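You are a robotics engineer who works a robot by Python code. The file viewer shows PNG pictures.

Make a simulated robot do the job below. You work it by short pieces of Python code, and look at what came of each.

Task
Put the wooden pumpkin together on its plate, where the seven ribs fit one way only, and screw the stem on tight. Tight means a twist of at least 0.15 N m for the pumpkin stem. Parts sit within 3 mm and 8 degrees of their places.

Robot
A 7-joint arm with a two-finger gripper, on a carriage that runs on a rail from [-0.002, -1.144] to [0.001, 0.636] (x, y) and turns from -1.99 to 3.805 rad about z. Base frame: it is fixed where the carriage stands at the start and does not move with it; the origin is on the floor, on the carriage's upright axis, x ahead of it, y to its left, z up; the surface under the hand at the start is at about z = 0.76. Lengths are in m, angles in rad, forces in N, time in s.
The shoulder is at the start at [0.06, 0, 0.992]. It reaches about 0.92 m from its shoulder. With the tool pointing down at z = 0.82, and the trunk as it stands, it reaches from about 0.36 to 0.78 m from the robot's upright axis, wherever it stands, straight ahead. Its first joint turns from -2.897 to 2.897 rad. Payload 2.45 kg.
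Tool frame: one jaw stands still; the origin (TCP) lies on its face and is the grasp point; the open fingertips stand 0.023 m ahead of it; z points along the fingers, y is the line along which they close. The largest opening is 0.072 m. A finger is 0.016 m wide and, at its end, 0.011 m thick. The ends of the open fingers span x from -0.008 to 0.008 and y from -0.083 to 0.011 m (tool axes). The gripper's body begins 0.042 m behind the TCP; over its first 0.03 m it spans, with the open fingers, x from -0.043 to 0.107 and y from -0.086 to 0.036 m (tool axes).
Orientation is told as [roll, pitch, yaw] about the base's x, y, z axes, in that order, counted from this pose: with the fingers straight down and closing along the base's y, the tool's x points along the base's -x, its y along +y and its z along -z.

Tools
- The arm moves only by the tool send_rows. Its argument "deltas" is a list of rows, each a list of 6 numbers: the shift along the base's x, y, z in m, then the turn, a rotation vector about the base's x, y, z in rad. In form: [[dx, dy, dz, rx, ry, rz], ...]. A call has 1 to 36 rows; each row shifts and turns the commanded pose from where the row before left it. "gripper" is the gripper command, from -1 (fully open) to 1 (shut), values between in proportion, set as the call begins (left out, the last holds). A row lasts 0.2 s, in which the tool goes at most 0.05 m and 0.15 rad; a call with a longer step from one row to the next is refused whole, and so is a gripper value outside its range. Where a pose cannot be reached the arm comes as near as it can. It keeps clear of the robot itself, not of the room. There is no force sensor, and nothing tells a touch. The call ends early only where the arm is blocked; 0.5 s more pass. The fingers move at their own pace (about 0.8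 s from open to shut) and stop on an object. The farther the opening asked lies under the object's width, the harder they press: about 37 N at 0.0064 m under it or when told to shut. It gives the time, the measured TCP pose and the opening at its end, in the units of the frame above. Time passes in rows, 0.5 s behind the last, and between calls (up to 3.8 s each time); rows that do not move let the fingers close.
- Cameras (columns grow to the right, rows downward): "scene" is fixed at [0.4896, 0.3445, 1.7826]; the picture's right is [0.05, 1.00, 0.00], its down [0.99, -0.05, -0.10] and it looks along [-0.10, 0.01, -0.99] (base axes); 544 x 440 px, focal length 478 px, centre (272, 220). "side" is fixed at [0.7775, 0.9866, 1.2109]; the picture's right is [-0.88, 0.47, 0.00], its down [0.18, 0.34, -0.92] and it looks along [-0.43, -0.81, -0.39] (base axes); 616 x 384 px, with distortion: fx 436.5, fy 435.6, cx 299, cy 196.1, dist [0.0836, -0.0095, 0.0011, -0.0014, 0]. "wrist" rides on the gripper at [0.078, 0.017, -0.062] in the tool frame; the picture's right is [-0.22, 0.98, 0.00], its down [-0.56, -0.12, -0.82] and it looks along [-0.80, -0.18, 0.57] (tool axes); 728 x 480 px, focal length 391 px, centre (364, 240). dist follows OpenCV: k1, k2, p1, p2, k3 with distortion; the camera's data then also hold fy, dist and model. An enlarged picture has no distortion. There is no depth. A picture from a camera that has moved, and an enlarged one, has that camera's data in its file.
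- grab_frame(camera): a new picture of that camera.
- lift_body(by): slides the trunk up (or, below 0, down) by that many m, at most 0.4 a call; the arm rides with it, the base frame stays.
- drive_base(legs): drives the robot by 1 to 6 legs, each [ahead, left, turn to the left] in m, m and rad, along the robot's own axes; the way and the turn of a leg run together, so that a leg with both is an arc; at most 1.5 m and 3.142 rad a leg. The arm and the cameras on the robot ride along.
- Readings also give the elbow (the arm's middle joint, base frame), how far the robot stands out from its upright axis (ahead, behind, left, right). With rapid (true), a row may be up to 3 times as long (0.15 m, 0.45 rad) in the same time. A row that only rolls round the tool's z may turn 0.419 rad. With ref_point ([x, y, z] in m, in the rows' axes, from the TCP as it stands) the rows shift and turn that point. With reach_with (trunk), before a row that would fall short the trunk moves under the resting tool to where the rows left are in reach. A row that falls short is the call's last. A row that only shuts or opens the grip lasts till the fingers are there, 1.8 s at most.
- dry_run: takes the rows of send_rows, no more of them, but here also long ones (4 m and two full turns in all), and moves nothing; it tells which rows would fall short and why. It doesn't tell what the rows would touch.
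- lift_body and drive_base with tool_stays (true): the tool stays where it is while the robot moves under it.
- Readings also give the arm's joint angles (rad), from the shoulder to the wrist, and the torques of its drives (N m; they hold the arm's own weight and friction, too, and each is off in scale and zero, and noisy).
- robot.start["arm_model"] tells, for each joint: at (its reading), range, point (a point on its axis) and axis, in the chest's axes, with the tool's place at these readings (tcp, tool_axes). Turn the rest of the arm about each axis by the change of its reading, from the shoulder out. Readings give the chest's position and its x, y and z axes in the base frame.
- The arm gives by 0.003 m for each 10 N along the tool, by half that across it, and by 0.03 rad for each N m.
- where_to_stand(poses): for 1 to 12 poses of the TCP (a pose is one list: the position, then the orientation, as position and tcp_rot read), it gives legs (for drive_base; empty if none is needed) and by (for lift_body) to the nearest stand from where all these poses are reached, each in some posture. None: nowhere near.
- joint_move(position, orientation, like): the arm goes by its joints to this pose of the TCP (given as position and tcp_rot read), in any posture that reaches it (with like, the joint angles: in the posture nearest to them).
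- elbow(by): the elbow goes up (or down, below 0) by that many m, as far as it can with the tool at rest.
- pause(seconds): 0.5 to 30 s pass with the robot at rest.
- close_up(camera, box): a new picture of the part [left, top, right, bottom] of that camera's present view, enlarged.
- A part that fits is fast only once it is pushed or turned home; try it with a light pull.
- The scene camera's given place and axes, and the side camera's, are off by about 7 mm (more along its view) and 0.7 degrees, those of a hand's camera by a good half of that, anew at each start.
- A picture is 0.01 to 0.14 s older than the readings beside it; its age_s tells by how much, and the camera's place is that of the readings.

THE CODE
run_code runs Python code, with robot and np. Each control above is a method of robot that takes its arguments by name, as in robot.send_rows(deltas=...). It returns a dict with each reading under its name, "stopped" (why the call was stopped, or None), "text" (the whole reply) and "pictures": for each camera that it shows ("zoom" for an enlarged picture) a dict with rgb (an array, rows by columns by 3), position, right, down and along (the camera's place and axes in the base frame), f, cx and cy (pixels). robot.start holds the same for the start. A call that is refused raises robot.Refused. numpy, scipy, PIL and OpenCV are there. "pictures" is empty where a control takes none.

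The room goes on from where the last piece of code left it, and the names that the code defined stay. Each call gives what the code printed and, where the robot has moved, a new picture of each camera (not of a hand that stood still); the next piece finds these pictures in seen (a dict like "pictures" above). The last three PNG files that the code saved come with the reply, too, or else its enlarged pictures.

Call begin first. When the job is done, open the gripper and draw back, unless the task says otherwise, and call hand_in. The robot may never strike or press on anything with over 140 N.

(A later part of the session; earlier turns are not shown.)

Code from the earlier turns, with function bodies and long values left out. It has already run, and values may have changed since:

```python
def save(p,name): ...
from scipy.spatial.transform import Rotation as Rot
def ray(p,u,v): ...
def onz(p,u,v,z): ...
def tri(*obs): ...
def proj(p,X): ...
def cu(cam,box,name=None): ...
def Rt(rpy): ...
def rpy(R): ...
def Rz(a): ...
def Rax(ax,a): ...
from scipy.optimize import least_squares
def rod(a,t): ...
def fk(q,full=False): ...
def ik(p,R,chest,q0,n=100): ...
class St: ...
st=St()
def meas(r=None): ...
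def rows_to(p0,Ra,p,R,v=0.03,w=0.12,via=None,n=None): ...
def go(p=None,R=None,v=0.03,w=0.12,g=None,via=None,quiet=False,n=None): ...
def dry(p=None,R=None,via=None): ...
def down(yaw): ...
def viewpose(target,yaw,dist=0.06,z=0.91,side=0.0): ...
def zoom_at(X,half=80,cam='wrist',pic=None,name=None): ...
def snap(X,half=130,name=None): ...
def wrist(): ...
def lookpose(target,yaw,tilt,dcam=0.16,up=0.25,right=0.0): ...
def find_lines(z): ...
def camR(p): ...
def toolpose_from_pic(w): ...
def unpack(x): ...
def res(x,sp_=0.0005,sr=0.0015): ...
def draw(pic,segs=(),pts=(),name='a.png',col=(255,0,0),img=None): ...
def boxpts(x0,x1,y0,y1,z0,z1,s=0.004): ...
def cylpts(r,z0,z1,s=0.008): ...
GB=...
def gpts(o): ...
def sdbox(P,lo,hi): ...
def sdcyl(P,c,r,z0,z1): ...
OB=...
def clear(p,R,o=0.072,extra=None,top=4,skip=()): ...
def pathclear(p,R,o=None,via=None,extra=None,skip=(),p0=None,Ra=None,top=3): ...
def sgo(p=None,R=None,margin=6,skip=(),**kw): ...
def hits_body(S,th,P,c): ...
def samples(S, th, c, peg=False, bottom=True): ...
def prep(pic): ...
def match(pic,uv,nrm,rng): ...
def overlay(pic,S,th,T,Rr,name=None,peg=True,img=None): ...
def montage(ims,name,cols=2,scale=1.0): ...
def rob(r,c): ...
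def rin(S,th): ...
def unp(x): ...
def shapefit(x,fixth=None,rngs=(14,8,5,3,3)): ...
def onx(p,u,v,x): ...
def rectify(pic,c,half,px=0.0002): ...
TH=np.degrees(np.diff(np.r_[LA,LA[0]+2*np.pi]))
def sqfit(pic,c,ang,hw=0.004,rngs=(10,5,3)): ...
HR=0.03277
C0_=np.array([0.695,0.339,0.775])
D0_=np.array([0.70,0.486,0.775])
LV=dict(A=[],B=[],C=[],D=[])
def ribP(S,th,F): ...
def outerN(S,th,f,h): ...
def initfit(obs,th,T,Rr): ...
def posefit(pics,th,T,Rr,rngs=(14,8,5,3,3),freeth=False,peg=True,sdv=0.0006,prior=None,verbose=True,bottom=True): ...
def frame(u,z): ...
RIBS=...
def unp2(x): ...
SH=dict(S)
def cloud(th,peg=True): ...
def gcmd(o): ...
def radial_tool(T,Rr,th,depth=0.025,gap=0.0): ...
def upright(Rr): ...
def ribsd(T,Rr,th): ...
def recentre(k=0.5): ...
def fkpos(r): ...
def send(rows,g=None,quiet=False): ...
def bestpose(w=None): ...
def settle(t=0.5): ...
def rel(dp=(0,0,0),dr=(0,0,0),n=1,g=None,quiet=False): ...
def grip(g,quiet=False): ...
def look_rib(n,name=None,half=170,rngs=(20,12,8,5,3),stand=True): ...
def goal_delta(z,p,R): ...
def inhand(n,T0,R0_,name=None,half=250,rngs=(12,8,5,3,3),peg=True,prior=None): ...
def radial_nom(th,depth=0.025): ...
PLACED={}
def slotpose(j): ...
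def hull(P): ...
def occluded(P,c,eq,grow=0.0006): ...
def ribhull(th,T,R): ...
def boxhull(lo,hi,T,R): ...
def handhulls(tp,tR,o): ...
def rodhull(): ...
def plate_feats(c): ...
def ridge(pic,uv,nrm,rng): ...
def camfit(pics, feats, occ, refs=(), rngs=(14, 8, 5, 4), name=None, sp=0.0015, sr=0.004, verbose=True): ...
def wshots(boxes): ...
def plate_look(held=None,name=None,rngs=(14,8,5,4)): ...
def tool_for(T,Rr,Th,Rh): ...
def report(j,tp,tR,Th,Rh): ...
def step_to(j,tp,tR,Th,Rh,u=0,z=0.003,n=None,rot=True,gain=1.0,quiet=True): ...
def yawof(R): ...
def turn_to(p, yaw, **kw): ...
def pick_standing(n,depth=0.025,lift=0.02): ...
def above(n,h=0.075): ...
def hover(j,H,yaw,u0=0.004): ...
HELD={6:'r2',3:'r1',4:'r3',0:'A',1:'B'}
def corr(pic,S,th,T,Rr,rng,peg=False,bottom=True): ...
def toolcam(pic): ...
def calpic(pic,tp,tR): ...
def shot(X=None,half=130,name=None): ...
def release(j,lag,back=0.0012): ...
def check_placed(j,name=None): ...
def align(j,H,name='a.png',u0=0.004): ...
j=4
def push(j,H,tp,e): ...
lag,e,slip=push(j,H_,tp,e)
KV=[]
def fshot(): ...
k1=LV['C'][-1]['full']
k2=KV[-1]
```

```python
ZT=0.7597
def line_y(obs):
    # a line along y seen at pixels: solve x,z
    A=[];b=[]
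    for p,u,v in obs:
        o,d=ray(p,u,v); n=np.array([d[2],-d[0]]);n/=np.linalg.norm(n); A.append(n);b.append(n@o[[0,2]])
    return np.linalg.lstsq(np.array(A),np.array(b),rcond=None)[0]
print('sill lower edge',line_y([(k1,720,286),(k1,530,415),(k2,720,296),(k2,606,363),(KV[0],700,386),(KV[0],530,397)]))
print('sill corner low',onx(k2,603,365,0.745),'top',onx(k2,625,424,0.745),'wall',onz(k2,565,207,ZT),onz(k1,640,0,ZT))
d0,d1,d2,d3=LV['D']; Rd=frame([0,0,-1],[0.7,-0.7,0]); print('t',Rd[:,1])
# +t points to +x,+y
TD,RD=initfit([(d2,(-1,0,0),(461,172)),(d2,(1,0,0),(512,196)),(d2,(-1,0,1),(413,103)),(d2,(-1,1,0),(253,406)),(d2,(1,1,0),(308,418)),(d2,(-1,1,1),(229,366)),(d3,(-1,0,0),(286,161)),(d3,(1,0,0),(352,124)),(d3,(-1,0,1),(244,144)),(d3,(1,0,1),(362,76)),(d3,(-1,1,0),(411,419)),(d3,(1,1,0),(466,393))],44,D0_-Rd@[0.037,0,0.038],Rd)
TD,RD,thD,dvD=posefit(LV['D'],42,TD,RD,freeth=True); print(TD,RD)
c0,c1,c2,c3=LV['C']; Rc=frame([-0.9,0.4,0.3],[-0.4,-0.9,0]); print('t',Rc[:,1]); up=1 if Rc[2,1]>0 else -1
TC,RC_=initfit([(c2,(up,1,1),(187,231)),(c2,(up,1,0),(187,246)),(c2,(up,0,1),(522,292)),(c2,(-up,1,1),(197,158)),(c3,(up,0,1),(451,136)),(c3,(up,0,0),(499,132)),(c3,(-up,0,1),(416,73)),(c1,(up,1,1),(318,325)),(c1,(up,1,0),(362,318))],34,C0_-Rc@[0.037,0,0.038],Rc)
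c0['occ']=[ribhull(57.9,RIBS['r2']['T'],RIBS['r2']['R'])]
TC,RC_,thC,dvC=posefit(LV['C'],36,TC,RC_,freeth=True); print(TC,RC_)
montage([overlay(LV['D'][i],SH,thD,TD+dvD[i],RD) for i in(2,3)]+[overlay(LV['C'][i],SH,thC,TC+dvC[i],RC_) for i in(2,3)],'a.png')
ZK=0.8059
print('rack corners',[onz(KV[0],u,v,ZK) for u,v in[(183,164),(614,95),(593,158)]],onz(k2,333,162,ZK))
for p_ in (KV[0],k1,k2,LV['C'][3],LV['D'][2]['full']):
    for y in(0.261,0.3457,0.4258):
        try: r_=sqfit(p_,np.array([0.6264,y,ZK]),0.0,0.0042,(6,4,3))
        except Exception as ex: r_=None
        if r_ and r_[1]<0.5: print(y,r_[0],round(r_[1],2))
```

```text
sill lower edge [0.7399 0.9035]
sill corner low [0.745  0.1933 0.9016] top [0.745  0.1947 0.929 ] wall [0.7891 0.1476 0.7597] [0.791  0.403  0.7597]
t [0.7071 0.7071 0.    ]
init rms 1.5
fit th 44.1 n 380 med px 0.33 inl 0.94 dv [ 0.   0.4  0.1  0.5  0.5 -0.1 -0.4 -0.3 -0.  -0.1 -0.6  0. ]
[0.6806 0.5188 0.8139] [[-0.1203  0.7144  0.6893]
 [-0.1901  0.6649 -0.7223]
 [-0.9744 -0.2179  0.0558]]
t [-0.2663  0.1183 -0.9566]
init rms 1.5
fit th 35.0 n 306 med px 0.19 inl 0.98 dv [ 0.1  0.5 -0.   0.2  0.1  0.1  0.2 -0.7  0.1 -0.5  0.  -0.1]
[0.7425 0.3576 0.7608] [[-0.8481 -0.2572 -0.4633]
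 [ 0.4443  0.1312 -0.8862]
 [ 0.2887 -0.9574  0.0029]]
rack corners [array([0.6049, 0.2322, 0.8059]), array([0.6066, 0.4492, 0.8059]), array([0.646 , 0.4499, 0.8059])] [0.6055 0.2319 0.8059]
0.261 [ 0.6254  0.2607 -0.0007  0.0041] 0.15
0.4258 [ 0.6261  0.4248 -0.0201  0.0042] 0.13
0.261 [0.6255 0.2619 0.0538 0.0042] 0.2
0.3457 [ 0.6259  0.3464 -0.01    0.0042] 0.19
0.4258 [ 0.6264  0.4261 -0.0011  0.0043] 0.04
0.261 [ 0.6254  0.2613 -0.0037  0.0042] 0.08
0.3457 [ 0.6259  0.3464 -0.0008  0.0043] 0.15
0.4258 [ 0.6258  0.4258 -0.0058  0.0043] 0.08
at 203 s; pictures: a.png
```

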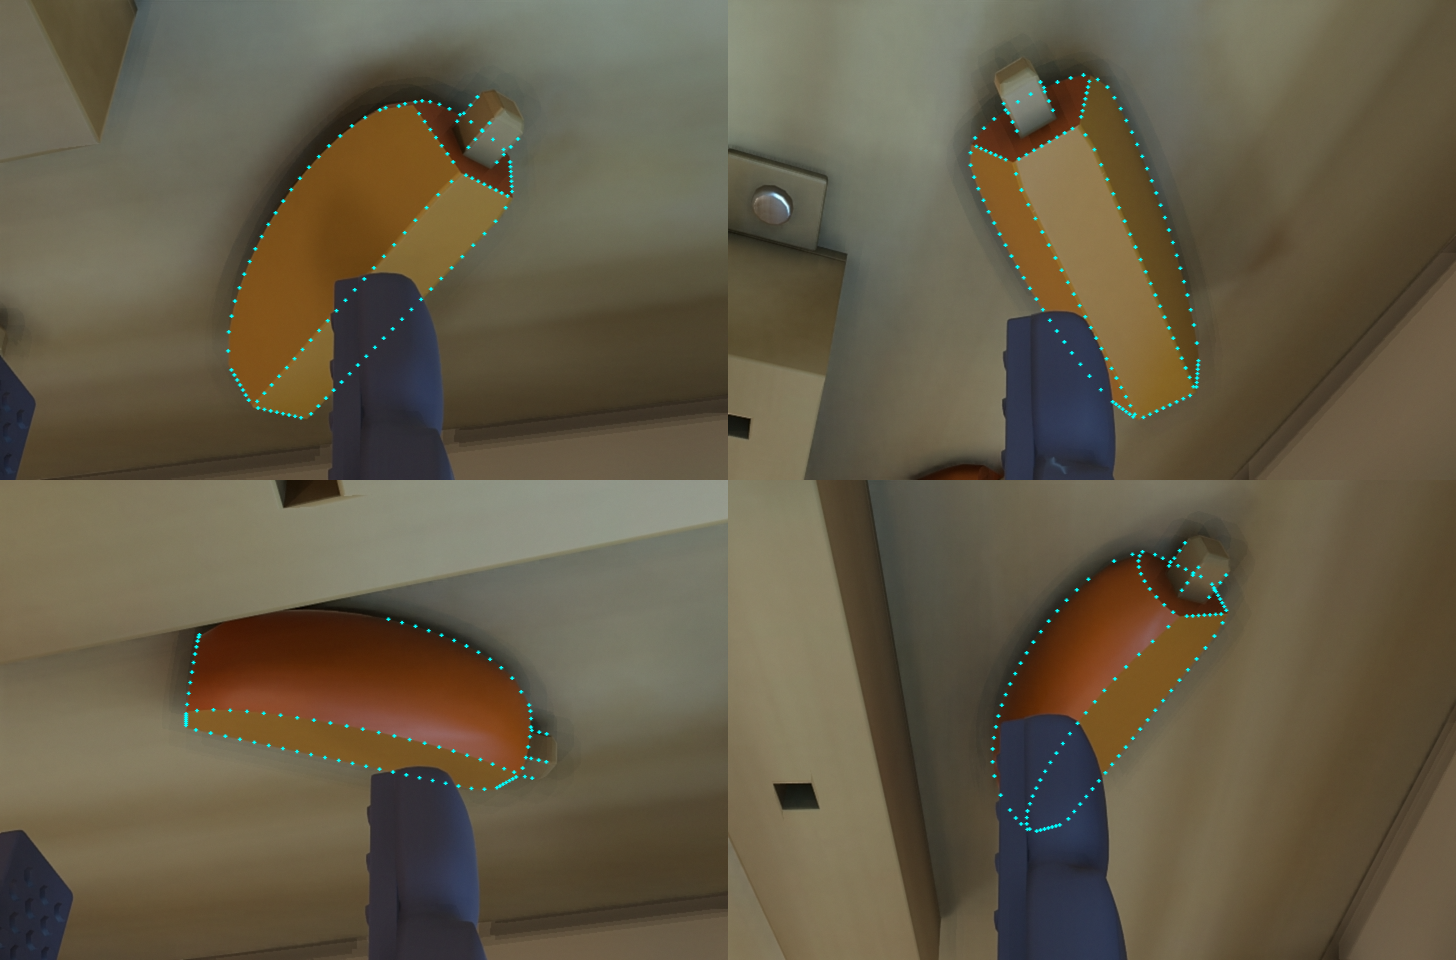

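```python
RIBS['D']=dict(th=44.15,T=TD,R=RD); RIBS['C']=dict(th=34.06,T=TC,R=RC_); HELD.update({5:'D',2:'C'})
for n in'CD': OB[n]=ribsd(RIBS[n]['T'],RIBS[n]['R'],RIBS[n]['th'])
OB['table']=lambda P:P[:,2]-ZT
OB['sill']=lambda P:sdbox(P,[0.739,0.19,0.90],[1,1.5,0.932]); OB['rack1']=lambda P:sdbox(P,[0.6048,0.231,0.75],[0.6468,0.4505,0.8062]); OB['rack0']=lambda P:sdbox(P,[0.493,0.21,0.75],[0.535,0.478,0.778])
GB['cam']=boxpts(0.065,0.112,-0.002,0.04,-0.095,-0.047,0.006)
KH=[np.array([0.6255,0.2612,ZK]),np.array([0.6259,0.3461,ZK]),np.array([0.6262,0.4258,ZK])]; KA=-0.25
def facegrasp(T,Rr,th,alpha,cam_top,sg,delta,gap=0.0,hz=0.035):
    a=np.radians(th)/2; n=np.array([-np.sin(a),sg*np.cos(a),0]); e=np.array([np.cos(a),sg*np.sin(a),0]); Z=np.array([0,0,1.]); al=np.radians(alpha)
    E=ribP(SH,th,np.array([[-sg,hz/SH['H'],1,0]],float))[0]; w=-(E@n)-SH['g']
    zt=np.cos(al)*e-np.sin(al)*Z; xt=(np.sin(al)*e+np.cos(al)*Z)*(1 if cam_top else -1); yt=np.cross(zt,xt)
    P=E+n*w if yt@n>0 else E
    p=P+yt*gap+zt*(delta-0.023); return T+Rr@p,Rr@np.c_[xt,yt,zt],w
def armclear(q,chest):
    p,R,pts,axs=fk(q,True); pts=pts+chest; out=[]
    W=pts[5]; E=pts[3]; seg=np.linspace(pts[4],W,12); seg2=np.linspace(pts[1],E,12)
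    for nm,P,r_ in(('wristball',W[None],0.075),('fore',np.r_[seg,np.linspace(E,pts[4],5)],0.06),('upper',seg2[4:],0.07)):
        for on,f in OB.items():
            if on!='chest': out.append((round(float(f(P).min()-r_)*1e3),nm,on))
    return sorted(out)[:2]
CH=np.array(st.last['chest position'])
b=RIBS['A']
for al,ct,o in((0,False,0.052),(-5,False,0.052)):
    p,R,w=facegrasp(b['T'],b['R'],b['th'],al,ct,-1,0.009,0.001); print(al,p,np.degrees(rpy(R)),w,clear(p,R,o,top=5))
# rack poses
for k in(0,1,2):
  for phi in(0,90,-90):
    Rr=Rz(phi+KA); T=KH[k]-Rr@[HR,0,0]; p,R,w=facegrasp(T,Rr,47.85,20,True,-1,0.006)
    sols=[]
    for s in range(25):
        q,e=ik(p,R,CH,np.array([-0.4,0.6,0,1.8,0,0.8,0])+np.random.randn(7)*[0.4,0.2,0.4,0.3,1.2,1.0,1.5])
        if e<1e-4: sols.append(q)
    sols.sort(key=lambda q:abs(q[2])+0.1*abs(q[4]))
    print(k,phi,p,np.degrees(rpy(R)).round(0),clear(p,R,0.045,top=2),len(sols))
    for q in sols[:2]: print('    ',q.round(2),armclear(q,CH))
```

```text
0 [0.4064 0.4652 0.7875] [-11.7117  -3.5824 -72.8114] 0.03716334013348309 [(1.2, 'fix', 'A'), (2.6, 'fix', 'table'), (13.9, 'mov', 'A'), (15.4, 'mov', 'table'), (18.4, 'body', 'B')]
-5 [0.4061 0.4664 0.7874] [-11.8195  -8.4775 -71.7865] 0.03716334013348309 [(1.2, 'fix', 'A'), (2.0, 'fix', 'table'), (13.9, 'mov', 'A'), (14.8, 'mov', 'table'), (15.0, 'cam', 'B')]
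0 0 [0.6102 0.2541 0.8467] [  0.  70. 156.] [(8.2, 'wr', 'p3'), (14.9, 'wr', 'rod')] 19
     [-0.3   0.9   0.22  2.05 -2.63  1.46 -0.7 ] [(-9, 'wristball', 'p3'), (6, 'fore', 'p3')]
     [-0.79  0.94 -0.42  2.05 -2.44  0.98 -0.22] [(-9, 'wristball', 'p3'), (6, 'fore', 'p3')]
0 90 [0.6326 0.2459 0.8467] [   0.   70. -114.] [(8.1, 'wr', 'board'), (20.1, 'side', 'board')] 23
     [ 0.09  0.95  0.03  1.83 -1.01 -1.3  -2.4 ] [(15, 'wristball', 'board'), (30, 'fore', 'board')]
     [0.09 0.95 0.03 1.83 1.4  1.3  0.01] [(15, 'wristball', 'board'), (30, 'fore', 'board')]
0 -90 [0.6184 0.2765 0.8467] [ 0. 70. 66.] [(-15.8, 'wr', 'sill'), (13.0, 'body', 'sill')] 19
     [-0.46  1.34 -0.01  0.79 -1.87  2.7  -1.8 ] [(-24, 'wristball', 'sill'), (-9, 'fore', 'sill')]
     [-0.44  1.34  0.05  0.79 -1.96  2.75 -1.82] [(-24, 'wristball', 'sill'), (-9, 'fore', 'sill')]
1 0 [0.6106 0.339  0.8467] [  0.  70. 156.] [(25.0, 'wr', 'p3'), (25.1, 'fix', 'rack1')] 16
     [-0.55  0.93  0.11  1.89 -2.38  1.36 -0.73] [(1, 'wristball', 'p3'), (13, 'wristball', 'p4')]
     [-0.8   0.95 -0.24  1.89 -2.21  1.08 -0.53] [(1, 'wristball', 'p3'), (13, 'wristball', 'p4')]
1 90 [0.633  0.3308 0.8467] [   0.   70. -114.] [(14.5, 'side', 'rack1'), (25.1, 'fix', 'C')] 23
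     [-0.21  0.96 -0.15  1.82  1.59  1.37  0.02] [(15, 'wristball', 'board'), (30, 'fore', 'board')]
     [-0.3   0.98 -0.29  1.82 -0.69 -1.48 -2.26] [(15, 'wristball', 'board'), (30, 'fore', 'board')]
1 -90 [0.6188 0.3614 0.8467] [ 0. 70. 66.] [(-15.8, 'wr', 'sill'), (10.6, 'wr', 'cards')] 0
2 0 [0.6109 0.4187 0.8467] [  0.  70. 156.] [(25.0, 'mov', 'D'), (25.1, 'fix', 'rack1')] 20
     [-0.83  0.99 -0.12  1.7  -2.05  1.17 -0.78] [(18, 'wristball', 'B'), (22, 'wristball', 'A')]
     [-0.63  1.    0.16  1.7  -2.25  1.41 -0.91] [(18, 'wristball', 'B'), (22, 'wristball', 'A')]
2 90 [0.6333 0.4105 0.8467] [   0.   70. -114.] [(14.5, 'side', 'rack1'), (25.1, 'fix', 'rack1')] 20
     [-0.31  0.97 -0.09  1.77 -0.71 -1.23 -2.39] [(36, 'wristball', 'rack1'), (51, 'fore', 'rack1')]
     [-0.18  0.97  0.1   1.77  1.76  1.09  0.04] [(36, 'wristball', 'rack1'), (51, 'fore', 'rack1')]
2 -90 [0.6191 0.4411 0.8467] [ 0. 70. 66.] [(-15.8, 'wr', 'sill'), (-9.6, 'wr', 'cards')] 0
at 203 s; pictures: none, as the robot has not moved
```

```python
def look_lying(n,name=None,half=200,rngs=(20,12,8,5,3),ps=0.01):
    settle(); b=RIBS[n]; c=np.array([0.037,0,0.038]); z=shot(b['T']+b['R']@c,half)
    z['occ']=z['occ']+[ribhull(TH[k],*PLACED[k]) for k in PLACED]
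    pr=lambda T,R:np.r_[((T+R@c)[2]-(b['T']+b['R']@c)[2])/(0.0006*ps/0.01),Rot.from_matrix(R@b['R'].T).as_rotvec()/ps]
    T_,R_,_,_=posefit([z],b['th'],b['T'],b['R'],rngs=rngs,sdv=1e-5,prior=pr)
    print('moved mm',((T_+R_@c-b['T']-b['R']@c)*1e3).round(1),'deg',np.degrees(Rot.from_matrix(R_@b['R'].T).as_rotvec()).round(1))
    if name: overlay(z,SH,b['th'],T_,R_,name)
    return z,T_,R_
def servo_in(n,gf,backs=(0.03,0.0),gaps=(0.003,0.002),name='a.png'):
    # gf(T,R,gap)->(p,R); the hand already stands back along the tool axis
    for k,(bk,gp) in enumerate(zip(backs,gaps)):
        z,T_,R_=look_lying(n,half=200 if k==0 else 240); p,R=gf(T_,R_,gp)[:2]; dp,dr_=goal_delta(z,p-R[:,2]*bk,R); lat=dp-R[:,2]*(dp@R[:,2]); print('step',(dp*1e3).round(1),(dr_*1e3).round(0))
        assert np.linalg.norm(lat)<0.007 and np.linalg.norm(dr_)<0.08
        rel(dp,dr_,n=4,quiet=True)
    z,T_,R_=look_lying(n,name,half=260,rngs=(12,8,5,3)); p,R=gf(T_,R_,0.0)[:2]; dp,dr_=goal_delta(z,p,R); print('left',(dp*1e3).round(1),(dr_*1e3).round(0),'clear',clear(z['tp'],z['tR'],st.last['opening'],top=4))
    return z,T_,R_,dp,dr_
b=RIBS['A']; gfA=lambda T,R,gap:facegrasp(T,R,47.85,0,False,-1,0.009,gap)
p,R,w=gfA(b['T'],b['R'],0.003)
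sgo([0.52,0.42,0.93],quiet=True); sgo(p-R[:,2]*0.10,R,quiet=True); sgo(p-R[:,2]*0.06,R)
z,T_,R_,dp,dr_=servo_in('A',gfA)
```

```text
clear [(25.0, 'fix', 'A'), (25.0, 'mov', 'A')] at [0.4179 0.4727 0.8462] [-11.7  -3.7 -72.9] err mm [-0.9 -0.2  0.5] mrad [-3. -0. -2.] open 0.0504 q [-0.82  0.77 -0.09  1.72 -0.15  1.02  1.67]
fit th 47.8 n 80 med px 0.21 inl 1.00 dv [ 0.  0. -0.]
moved mm [-0.  -0.4 -0.6] deg [ 0.2  0.4 -0.1]
step [ -4.1  -3.9 -30.5] [ 5.  6. -1.]
fit th 47.9 n 108 med px 0.35 inl 0.91 dv [ 0.  0. -0.]
moved mm [-0.5 -1.3 -0.2] deg [-0.2  0.7  0. ]
step [ -7.1  -4.3 -29.9] [-9. 10.  2.]
fit th 47.9 n 113 med px 0.34 inl 0.74 dv [ 0.  0. -0.]
moved mm [-0.2 -1.1 -0.5] deg [ 0.2 -0.2  0.1]
left [-2.5 -0.6  1.3] [  6. -14.   2.] clear [(1.1, 'fix', 'table'), (2.1, 'fix', 'A'), (10.9, 'mov', 'A'), (14.1, 'mov', 'table')]
at 211 s; pictures: scene, wrist, side, a.png
```

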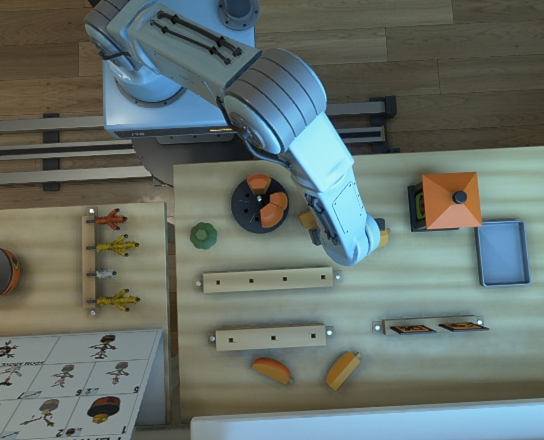

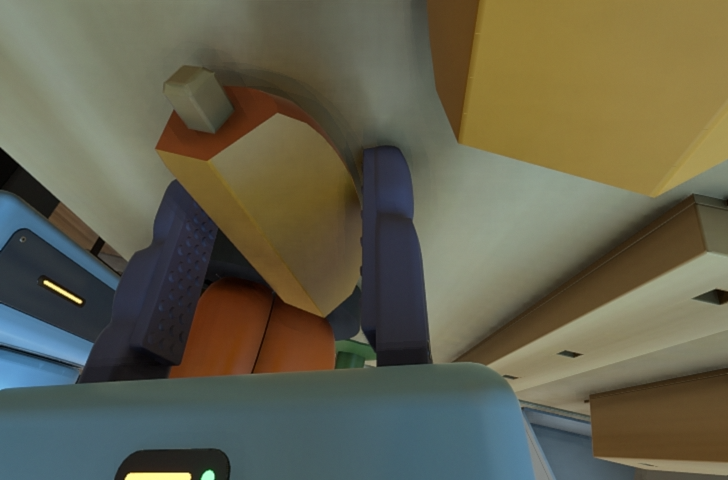

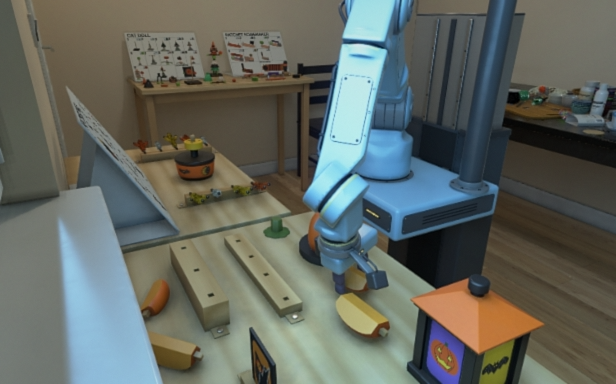

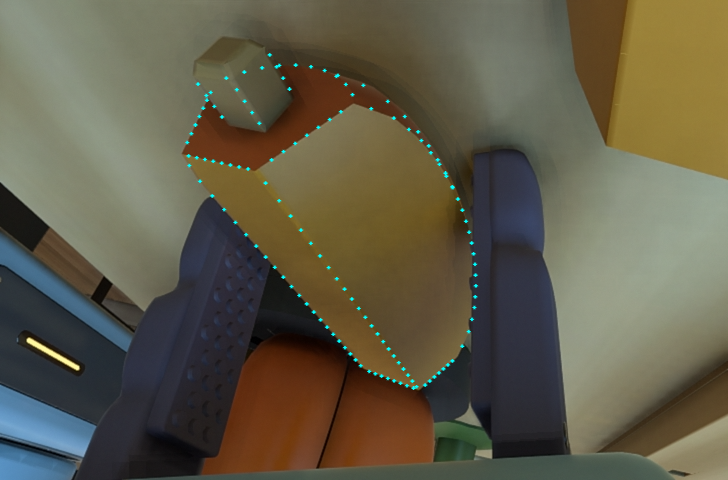

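```python
st.K=0; rel(dp*0.8,dr_*0.5,quiet=True); settle(); w_=wrist(); tp,tR=bestpose(w_); Th0,Rh0=tR.T@(T_-tp),tR.T@R_
grip(gcmd(0.040),quiet=True); grip(1)
rel([0,0,0.02],n=3); st.K=0.4
Th,Rh=inhand('A',Th0,Rh0,'a.png',rngs=(20,12,8,5,3)); c=np.array([0.037,0,0.038]); print((Th+Rh@c-Th0-Rh0@c)*1e3,np.degrees(Rot.from_matrix(Rh@Rh0.T).as_rotvec()))
```

```text
at [0.4058 0.4638 0.7876] [-12.3  -3.6 -72.8] err mm [ 0.2 -0.4  0.5] mrad [-2. -0. -2.] open 0.0363 q [-0.81  0.86 -0.08  1.77 -0.08  0.86  1.69]
at [0.4064 0.4631 0.8074] [-12.3  -3.6 -72.8] err mm [ 0.8 -1.1  0.2] mrad [-2. -0. -2.] open 0.0363 q [-0.82  0.82 -0.08  1.78 -0.09  0.9   1.68]
fit th 47.9 n 107 med px 0.26 inl 0.90 dv [ 0. -0.  0.]
[-0.2716  1.0778 -0.303 ] [-0.7134  0.0742 -0.0801]
at 215 s; pictures: scene, wrist, side, a.png
```

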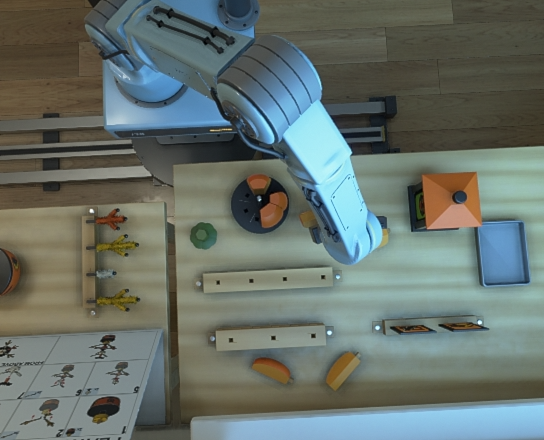

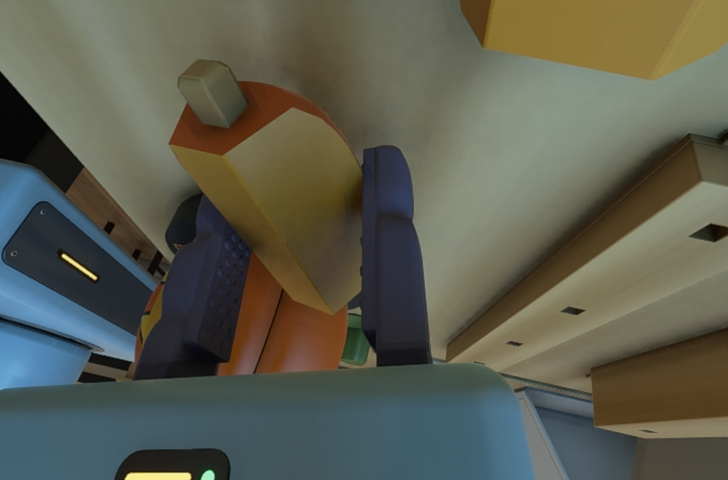

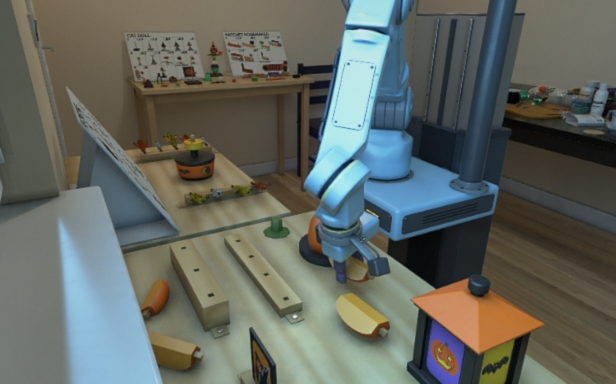

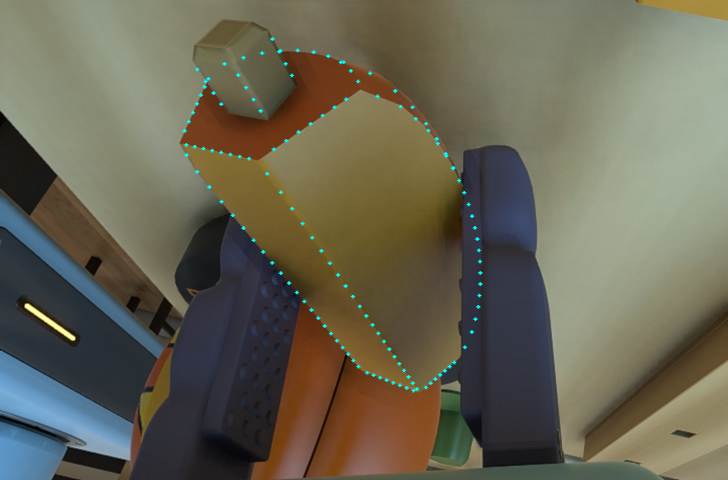

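```python
OB.pop('A'); st.held=cloud(47.85)@Rh.T+Th; cA=RIBS['A']['T']+RIBS['A']['R']@c; res_=[]
for dyaw in(40,55,73,90):
    for xy in[(0.41,0.45),(0.42,0.46),(0.43,0.46),(0.41,0.465),(0.43,0.445)]:
        Rn=Rz(dyaw)@RIBS['A']['R']; Tn=np.r_[xy,cA[2]]-Rn@c
        p,R=tool_for(Tn,Rn,Th,Rh); c1=clear(p,R,0.048,st.held,top=1,skip=('table',))[0]
        p2,R2,_=facegrasp(Tn,Rn,47.85,20,True,-1,0.006,0.002); c2=clear(p2,R2,0.045,top=1,skip=('table',))[0]
        res_.append((min(c1[0],c2[0]),dyaw,xy,c1,c2,clear(p2,R2,0.045,top=1)[0]))
for r_ in sorted(res_)[::-1][:5]: print(r_)
```

```text
(16.7, 55, (0.43, 0.445), (16.7, 'body', 'B'), (21.7, 'body', 'B'), (3.1, 'mov', 'table'))
(16.7, 40, (0.41, 0.45), (16.7, 'body', 'B'), (20.1, 'body', 'B'), (3.1, 'mov', 'table'))
(16.5, 73, (0.43, 0.445), (17.9, 'body', 'B'), (16.5, 'body', 'B'), (3.1, 'mov', 'table'))
(15.9, 55, (0.41, 0.45), (15.9, 'fix', 'B'), (16.3, 'body', 'B'), (3.1, 'mov', 'table'))
(15.9, 40, (0.43, 0.445), (15.9, 'body', 'B'), (25.0, 'body', 'B'), (3.1, 'mov', 'table'))
at 215 s; pictures: none, as the robot has not moved
```

```python
def setdown(n,Tn,Rn,Th,Rh,oo,hi=0.02):
    th=RIBS[n]['th']; Tn=Tn+[0,0,ZT-(cloud(th)@Rn.T+Tn)[:,2].min()]
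    p,R=tool_for(Tn,Rn,Th,Rh); sgo(p+[0,0,hi],R,v=0.02); go(p+[0,0,0.003],R,n=3,quiet=True); st.K=0; go(p+[0,0,-0.0008],R,n=2)
    grip(gcmd(oo),quiet=True); rel(st.R[:,1]*0.003,quiet=True); st.held=None
    rel(-st.R[:,2]*0.05,n=4); st.K=0.4; RIBS[n]['T'],RIBS[n]['R']=Tn,Rn; OB[n]=ribsd(Tn,Rn,th)
Rn=Rz(55)@RIBS['A']['R']; Tn=np.r_[0.425,0.45,cA[2]]-Rn@c
setdown('A',Tn,Rn,Th,Rh,0.05)
z,T_,R_=look_lying('A','a.png',ps=0.05)
```

```text
clear [(19.8, 'held', 'table'), (21.6, 'fix', 'B')] at [0.4286 0.4724 0.8068] [-13.2  -3.8 -17.8] err mm [-0.9 -1.6 -0.1] mrad [ 1. -0.  2.] open 0.0363 q [-0.79  0.84  0.03  1.71 -0.5   0.92  1.09]
at [0.4302 0.4738 0.7865] [-13.2  -3.8 -18. ] err mm [ 0.6 -0.2  0.4] mrad [ 0. -1. -2.] open 0.0363 q [-0.8   0.88  0.02  1.7  -0.49  0.88  1.12]
at [0.4298 0.4878 0.8338] [-13.2  -3.8 -18. ] err mm [-1.1 -0.9 -0.2] mrad [ 0. -1. -2.] open 0.05 q [-0.81  0.82  0.03  1.66 -0.5   1.01  1.05]
fit th 47.9 n 106 med px 0.29 inl 0.92 dv [-0.  0. -0.]
moved mm [ 0.1 -1.3 -0.1] deg [ 0.2  0.2 -1.4]
at 221 s; pictures: scene, wrist, side, a.png
```

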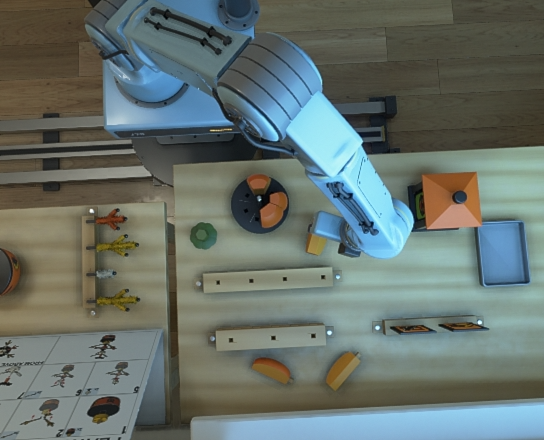

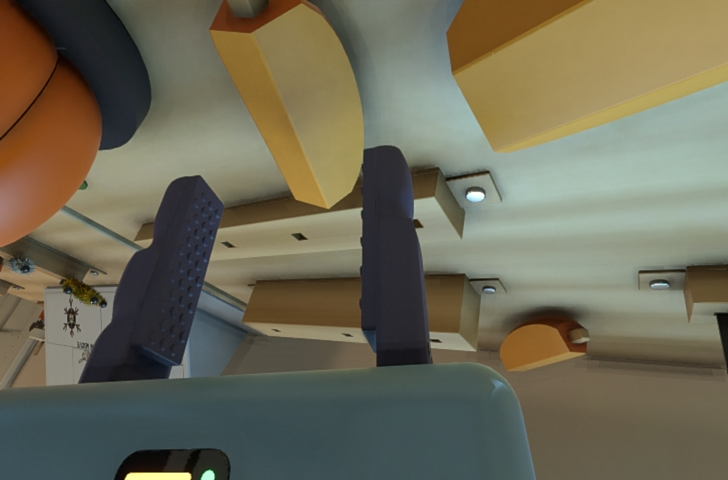

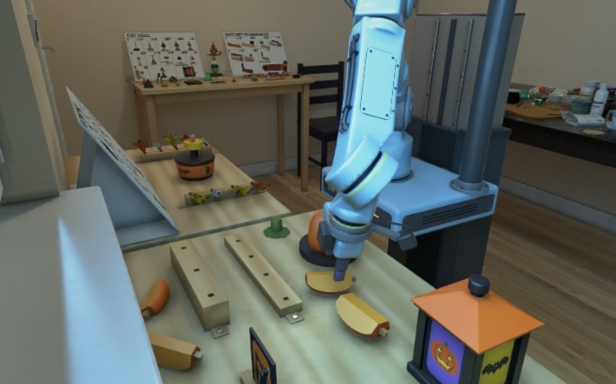

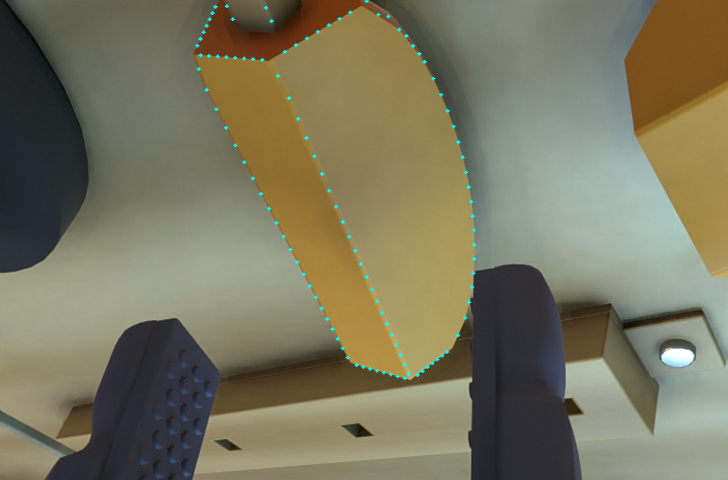

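```python
RIBS['A']['T'],RIBS['A']['R']=T_,R_; OB['A']=ribsd(T_,R_,47.85); b=RIBS['A']
gfA=lambda T,R,gap:facegrasp(T,R,47.85,20,True,-1,0.007,gap)
p,R,w=gfA(b['T'],b['R'],0.003); print(p,np.degrees(rpy(R)),clear(p,R,0.045))
sgo([0.45,0.47,0.91],down(-18),quiet=True); turn_to([0.47,0.46,0.91],160,g=gcmd(0.046))
sgo(p-R[:,2]*0.09,R); sgo(p-R[:,2]*0.06,R,quiet=True)
z,T_,R_,dp,dr_=servo_in('A',gfA,gaps=(0.004,0.003))
```

```text
[0.4218 0.4347 0.7966] [ 12.0709 -16.274  156.6992] [(1.9, 'mov', 'table'), (3.0, 'fix', 'A'), (4.3, 'mov', 'A'), (13.1, 'fix', 'table')]
clear [(48.8, 'mov', 'p3'), (55.4, 'fix', 'A')] at [0.4715 0.4598 0.91  ] [  0.1   0.2 159.9] err mm [ 1.5 -0.2  0. ] mrad [-2. -3. -3.] open 0.0458 q [-0.16  0.8   0.82  1.71 -1.01  1.12 -1.83]
clear [(27.8, 'fix', 'A'), (30.8, 'mov', 'A')] at [0.4515 0.4418 0.8813] [ 12.  -16.1 156.8] err mm [-0.4 -0.5  0.2] mrad [ 0. -3.  2.] open 0.0458 q [-0.14  0.94  0.83  1.61 -0.89  1.4  -2.07]
fit th 47.9 n 113 med px 0.48 inl 0.93 dv [ 0.  0. -0.]
moved mm [-0.6 -0.5 -0.2] deg [ 0.4 -0.1  0.2]
step [-12.4  -4.  -27.8] [7. 3. 2.]
fit th 47.9 n 122 med px 0.28 inl 0.92 dv [0. 0. 0.]
moved mm [-0.2 -0.7  0.1] deg [ 0.5 -0.2  0.1]
step [ -8.4  -1.9 -28. ] [ 3. -5. -1.]
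fit th 47.9 n 82 med px 0.16 inl 0.98 dv [0. 0. 0.]
moved mm [-0.5 -0.6  0. ] deg [ 0.5 -0.4  0.1]
left [ 0.1  3.  -1.4] [ 3. -8.  0.] clear [(2.6, 'mov', 'table'), (3.9, 'fix', 'A'), (4.0, 'mov', 'A'), (13.7, 'fix', 'table')]
at 234 s; pictures: scene, wrist, side, a.png
```

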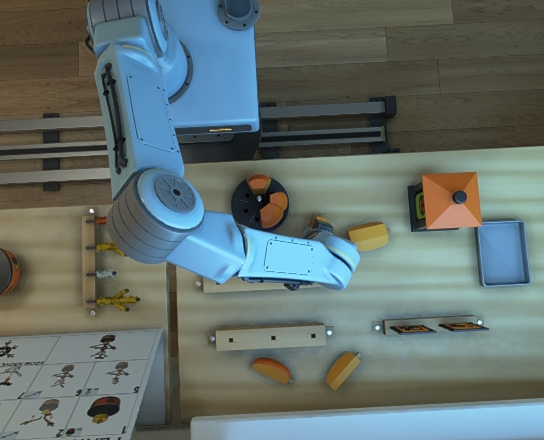

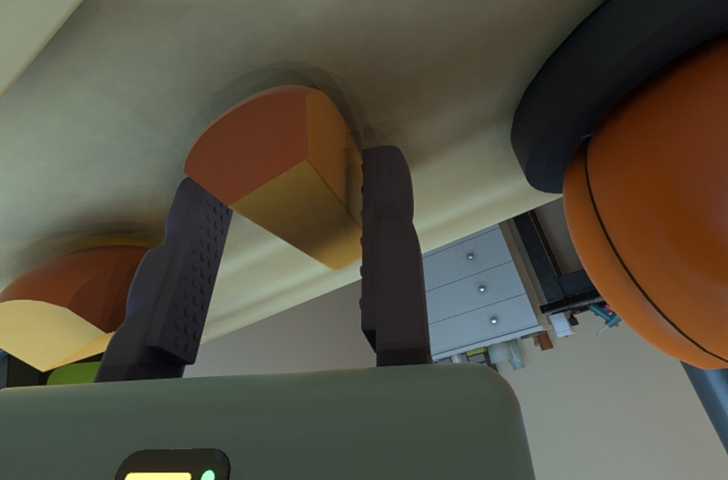

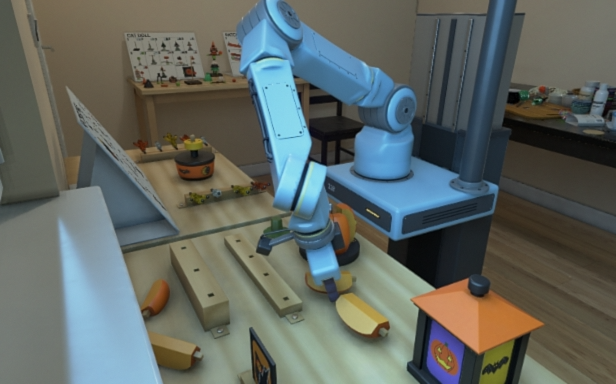

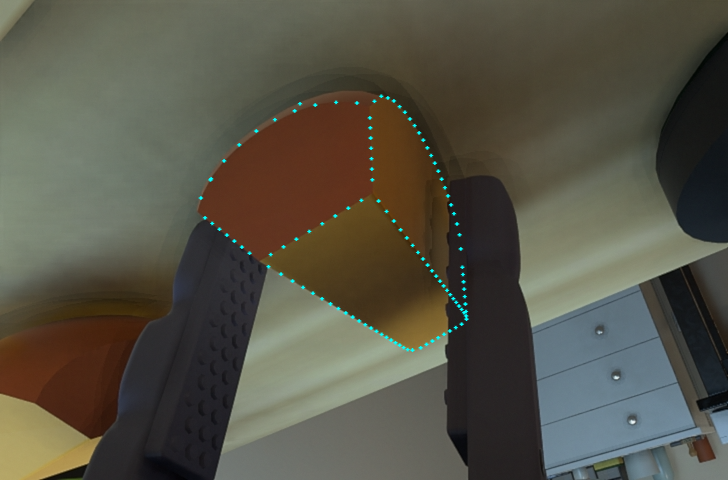

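```python
def close_lift(n,T_,R_,dp,dr_,w,lift=0.03,name='a.png'):
    st.K=0; rel(dp*0.9,dr_*0.5,quiet=True); settle(); w_=wrist(); tp,tR=bestpose(w_); Th0,Rh0=tR.T@(T_-tp),tR.T@R_
    if st.last['opening']>w+0.0065: grip(gcmd(w+0.003),quiet=True)
    grip(1); rel([0,0,lift],n=4); st.K=0.4
    Th,Rh=inhand(n,Th0,Rh0,name,rngs=(20,12,8,5,3)); c=np.array([0.037,0,0.038]); print('shift in hand',(Th+Rh@c-Th0-Rh0@c)*1e3,np.degrees(Rot.from_matrix(Rh@Rh0.T).as_rotvec()))
    OB.pop(n,None); st.held=cloud(RIBS[n]['th'])@Rh.T+Th; return Th,Rh
Th,Rh=close_lift('A',T_,R_,dp,dr_,w)
sgo(st.p+[0.03,0,0.07])
for k,phi in((2,0),(2,90),(1,90)):
    Rr=Rz(phi+KA); p,R=tool_for(KH[k]-Rr@[HR,0,0],Rr,Th,Rh); print(k,phi,p,pathclear(p+[0,0,0.07],R,extra=st.held))
    rows=rows_to(st.p,st.R,p+[0,0,0.07],R,0.04,0.14)+rows_to(p+[0,0,0.07],R,p,R,0.04,0.14); print(len(rows),robot.dry_run(deltas=rows)['text'])
    q=np.array(st.last['joint angles']); pp,RR=st.p.copy(),st.R.copy(); worst=[]
    for w_ in rows:
        pp=pp+w_[:3];RR=Rot.from_rotvec(w_[3:]).as_matrix()@RR; q,e=ik(pp,RR,CH,q); worst+=armclear(q,CH)
    print(q.round(2),sorted(worst)[0])
```

```text
at [0.4222 0.4357 0.7959] [ 11.4 -16.1 157. ] err mm [ 0.3 -0.7  0.1] mrad [-2. -1.  1.] open 0.0363 q [-0.16  1.04  0.78  1.74 -0.91  1.14 -1.9 ]
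at [0.4222 0.4356 0.8251] [ 11.4 -16.1 157. ] err mm [ 0.4 -0.8 -0.7] mrad [-2. -1.  1.] open 0.0363 q [-0.14  0.99  0.81  1.74 -0.89  1.19 -1.93]
fit th 47.9 n 77 med px 0.21 inl 0.97 dv [-0. -0.  0.]
shift in hand [ 0.5095  1.1473 -0.4729] [-0.4094  0.0235  0.0909]
clear [(25.0, 'fix', 'p3'), (25.1, 'mov', 'B')] at [0.4521 0.4364 0.8966] [ 11.4 -16.2 157. ] err mm [ 0.3 -0.1  0.8] mrad [-1.  1.  1.] open 0.0363 q [-0.12  0.9   0.84  1.62 -0.87  1.41 -2.09]
2 0 [0.6125 0.4187 0.8466] [(53.6, 'held', 'rack1'), (57.9, 'held', 'p3'), (60.0, 'fix', 'p3')]
14 every row is in reach
[-0.69  0.99  0.07  1.7  -2.19  1.34 -0.86] (18, 'wristball', 'B')
2 90 [0.6333 0.4121 0.8466] [(55.0, 'held', 'rack1'), (57.1, 'held', 'p3'), (58.9, 'fix', 'p3')]
19 every row is in reach
[ 0.48  1.51  1.27  1.76 -2.86  0.14 -1.87] (35, 'wristball', 'rack1')
1 90 [0.633  0.3324 0.8466] [(45.1, 'wr', 'board'), (54.7, 'held', 'p3'), (55.0, 'held', 'rack1')]
19 every row is in reach
[ 0.64  1.48  1.24  1.82 -2.83  0.01 -1.88] (14, 'wristball', 'board')
at 239 s; pictures: scene, wrist, side, a.png
```

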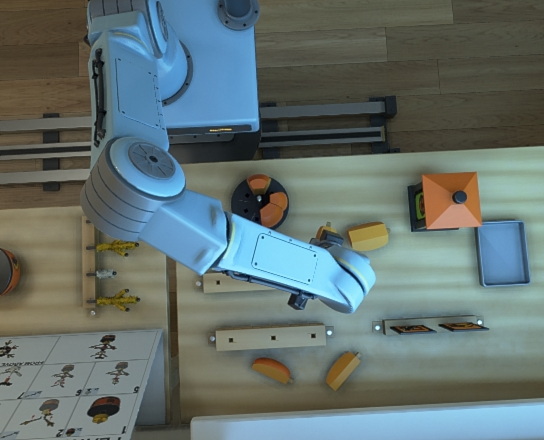

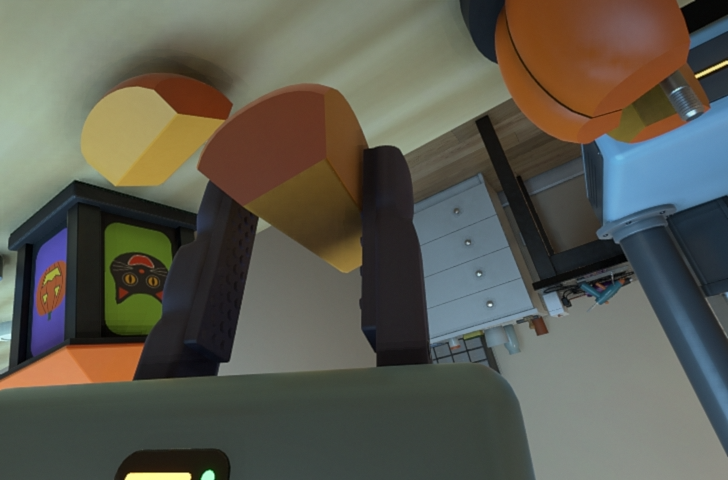

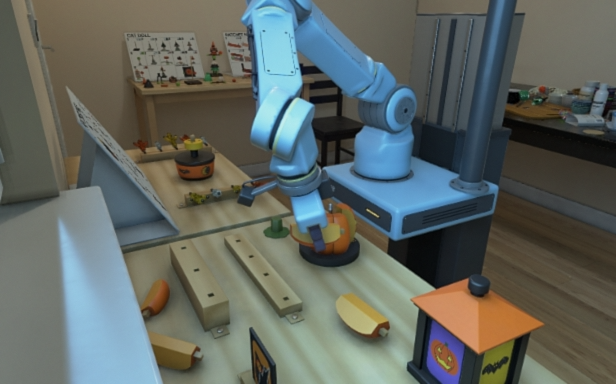

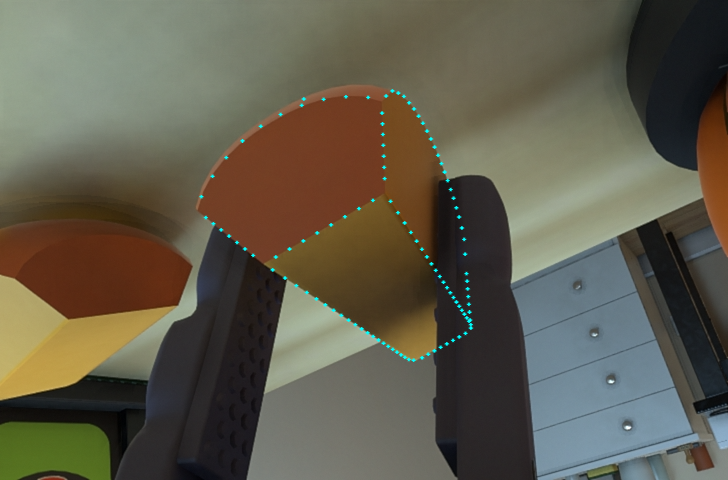

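```python
k=2; Rr=Rz(KA); TK=KH[k]-Rr@[HR,0,0]; p,R=tool_for(TK,Rr,Th,Rh)
sgo(st.p+[0.03,0,0.04],quiet=True); sgo(p+[0,0,0.10],R,w=0.1)
q=np.array(st.last['joint angles']); print(armclear(q,CH),st.last['elbow']); q2,e=ik(p,R,CH,q); print(q2.round(2),armclear(q2,CH))
```

```text
clear [(84.1, 'held', 'rack1'), (86.3, 'mov', 'sill')] at [0.6133 0.4181 0.9449] [ -0.3  70.2 155.8] err mm [ 0.8 -0.6 -1.7] mrad [ 1. -1.  1.] open 0.0363 q [-0.62  0.81  0.18  1.72 -2.15  1.37 -1.07]
[(108, 'wristball', 'B'), (116, 'wristball', 'p3')] [0.3171, 0.3134, 1.2463]
[-0.64  1.    0.15  1.7  -2.25  1.4  -0.9 ] [(18, 'wristball', 'B'), (33, 'fore', 'B')]
at 244 s; pictures: scene, wrist, side
```

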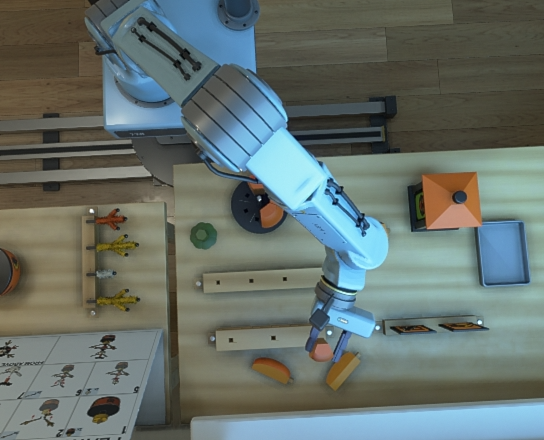

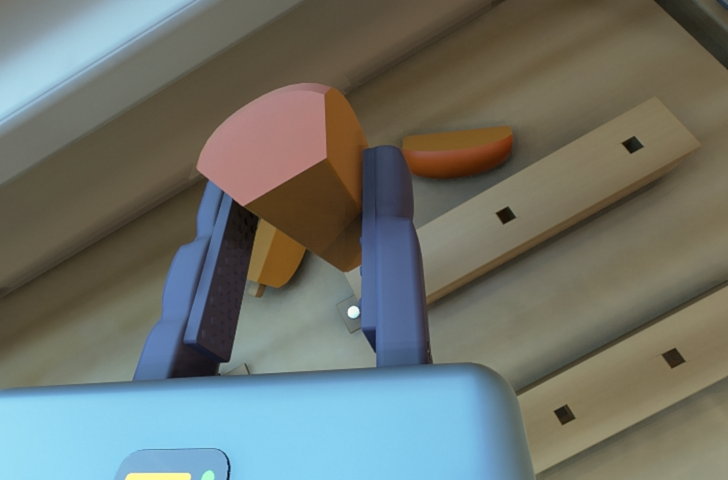

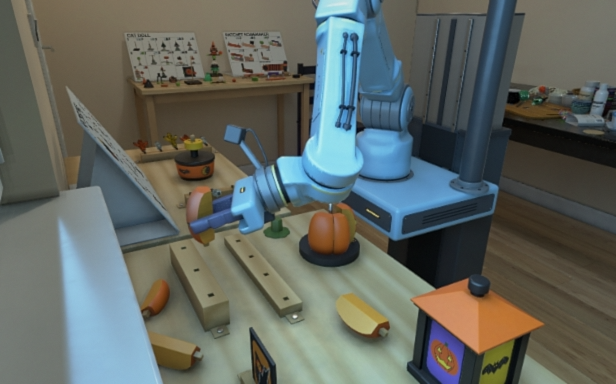

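```python
RK=np.array([0.6259,0.3460,ZK,np.radians(-0.25),-0.085,0.080,-0.114,0.1035,0.0203])
def rack_feats_p(RK):
    Rr=Rz(np.degrees(RK[3])); O=RK[:3]; P=[];D=[]; ts=np.linspace(-0.65,0.65,6)*0.00421
    for y in(RK[4],0,RK[5]):
        for s in(-0.00421,0.00421):
            for t in ts: P+=[[s,y+t,0],[t,y+s,0]];D+=[[0,1,0],[1,0,0]]
    for s in(-1,1):
        for y in np.linspace(RK[6]+0.003,RK[7]-0.003,50): P.append([s*RK[8],y,0]);D.append([0,1,0])
    for y in RK[6:8]:
        for x in np.linspace(-0.017,0.017,12): P.append([x,y,0]);D.append([1,0,0])
    return np.array(P)@Rr.T+O,np.array(D,float)@Rr.T,np.zeros(len(P),int)
def rack_feats(c): return rack_feats_p(RK)
settle(); pics=wshots([[300,60,728,342]]); pics[0]['occ']=handhulls(pics[0]['tp'],pics[0]['tR'],0.036)+[ribhull(47.85,pics[0]['tp']+pics[0]['tR']@Th,pics[0]['tR']@Rh)]
def withocc(z,parent):
    d=dict(z); d['occ']=handhulls(parent['tp'],parent['tR'],0.05); return d
KP=[pics[0],withocc(KV[0],KV[0]),withocc(k1,LV['C'][3]),withocc(k2,k2),withocc(LV['D'][2]['full'],LV['D'][2]),withocc(LV['C'][2]['full'],LV['C'][2]),withocc(LV['D'][3]['full'],LV['D'][3])]
x=np.r_[RK,np.zeros(6*len(KP))]
def moved(p,d):
    q=dict(p); Rm=Rot.from_rotvec(d[3:]).as_matrix(); q['position']=p['position']+d[:3]
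    for kk in('right','down','along'): q[kk]=Rm@p[kk]
    return q
for rng in(6,4,3):
    Cs=[]; P,D,_=rack_feats_p(x[:9])
    for i,p_ in enumerate(KP):
        prep(p_); q=moved(p_,x[9+6*i:15+6*i]); v=((P-q['position'])@q['along']>0.03)
        for e in p_['occ']: v&=~occluded(P,q['position'],e,0.0015)
        idx=np.nonzero(v)[0]; uv=proj(q,P[idx]); t=proj(q,P[idx]+1e-4*D[idx])-uv; t/=np.linalg.norm(t,axis=1)[:,None]; n=np.c_[-t[:,1],t[:,0]]; q['mask']=np.zeros_like(p_['mask']); m,ok=match(q,uv,n,rng); Cs.append((idx[ok],m[ok],n[ok]))
    def f(x):
        P=rack_feats_p(x[:9])[0]; d=x[9:].reshape(-1,6)
        return np.r_[np.concatenate([rob(np.sum((proj(moved(p_,d[i]),P[Cs[i][0]])-Cs[i][1])*Cs[i][2],1),0.7)/0.7 for i,p_ in enumerate(KP)]),d[:,:3].ravel()/0.0006,d[:,3:].ravel()/0.002,(x[2]-ZK)/0.0004]
    so=least_squares(f,x,x_scale='jac',max_nfev=10); x=so.x
RK=x[:9]; print(RK,[len(c_[0]) for c_ in Cs],np.median(np.abs(so.fun))); print((x[9:].reshape(-1,6)*1e3).round(1))
KA=np.degrees(RK[3]); KH=[RK[:3]+Rz(KA)@[0,y,0] for y in(RK[4],0,RK[5])]; print(KH)
def rack_look(held=None,name=None,box=[300,60,728,342],refs=()):
    settle(); o=st.last['opening']; pics=wshots([box])
    def occ(tp,tR): return handhulls(tp,tR,o)+([ribhull(held[0],tp+tR@held[1],tR@held[2])] if held else [])
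    return camfit(pics,rack_feats,occ,refs,name=name,rngs=(8,5,4,3),sp=0.0008,sr=0.002)
def reportk(k,phi,tp,tR,Th,Rh):
    Rs=Rz(phi+KA); Tw,Rw=tp+tR@Th,tR@Rh; e=Tw+Rw@[HR,0,-0.012]-KH[k]; a=Rot.from_matrix(Rw@Rs.T).as_rotvec()
    print('peg tip off hole (x,y,z) mm',(e*1e3).round(2),'tilt mrad',(a*1e3).round(1)); return e,a
def stepk(e,a,tp,tR,Th,Rh,z,gain=1.0,rot=True):
    tip=tp+tR@(Th+Rh@[HR,0,-0.012]); dr_=-a if rot and np.linalg.norm(a)>0.007 else np.zeros(3)
    dp=np.r_[-e[:2]*gain,z-e[2]]-np.cross(dr_,tip-tp); rel(dp,dr_,n=int(np.linalg.norm(dp)/0.012)+1,quiet=True)
Th,Rh=inhand('A',Th,Rh,'b.png',rngs=(8,5,3,3)); HA_=(47.85,Th,Rh)
tp,tR=rack_look(HA_); e,a=reportk(k,0,tp,tR,Th,Rh)
stepk(e,a,tp,tR,Th,Rh,0.03); tp,tR=rack_look(HA_,'a.png'); e,a=reportk(k,0,tp,tR,Th,Rh); print(armclear(np.array(st.last['joint angles']),CH))
```

```text
[ 0.626   0.3461  0.8059 -0.0043 -0.0846  0.0793 -0.1142  0.1044  0.0197] [139, 148, 167, 60, 61, 97, 141] 0.2549721343098812
[[-0.1  0.6  0.9 -0.3 -0.7  1. ]
 [ 0.3  0.4 -0.   0.7 -0.4  1.9]
 [-0.7 -0.7 -0.9 -2.  -1.8  1.7]
 [ 0.2  0.1 -0.1  0.2 -0.3 -0. ]
 [ 0.5 -0.3  0.3  1.1 -0.9 -2.8]
 [-0.3  0.3 -0.2  2.   0.4 -0.3]
 [ 0.1 -0.3  0.   0.3 -0.5  0.1]]
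[array([0.6257, 0.2615, 0.8059]), array([0.626 , 0.3461, 0.8059]), array([0.6264, 0.4254, 0.8059])]
fit th 47.8 n 71 med px 0.21 inl 0.89 dv [-0.  0. -0.]
cam n [138   0   0] med 0.23 inl 1.00 dx [ 0.   0.6  0.9 -0.5 -0.3  0.8] sd [0.3 0.3 0.4 1.6 1.9 0.9]
peg tip off hole (x,y,z) mm [ 0.9   1.   88.13] tilt mrad [ 2.  -6.5 -0.4]
cam n [120   0   0] med 0.32 inl 0.97 dx [ 0.1  0.7  1.   0.4 -0.4  1.3] sd [0.2 0.2 0.2 1.5 1.9 0.9]
peg tip off hole (x,y,z) mm [-0.23  0.36 30.88] tilt mrad [ 2.3 -6.2  0.4]
[(55, 'wristball', 'B'), (70, 'fore', 'B')]
at 246 s; pictures: scene, wrist, side, b.png, a.png
```

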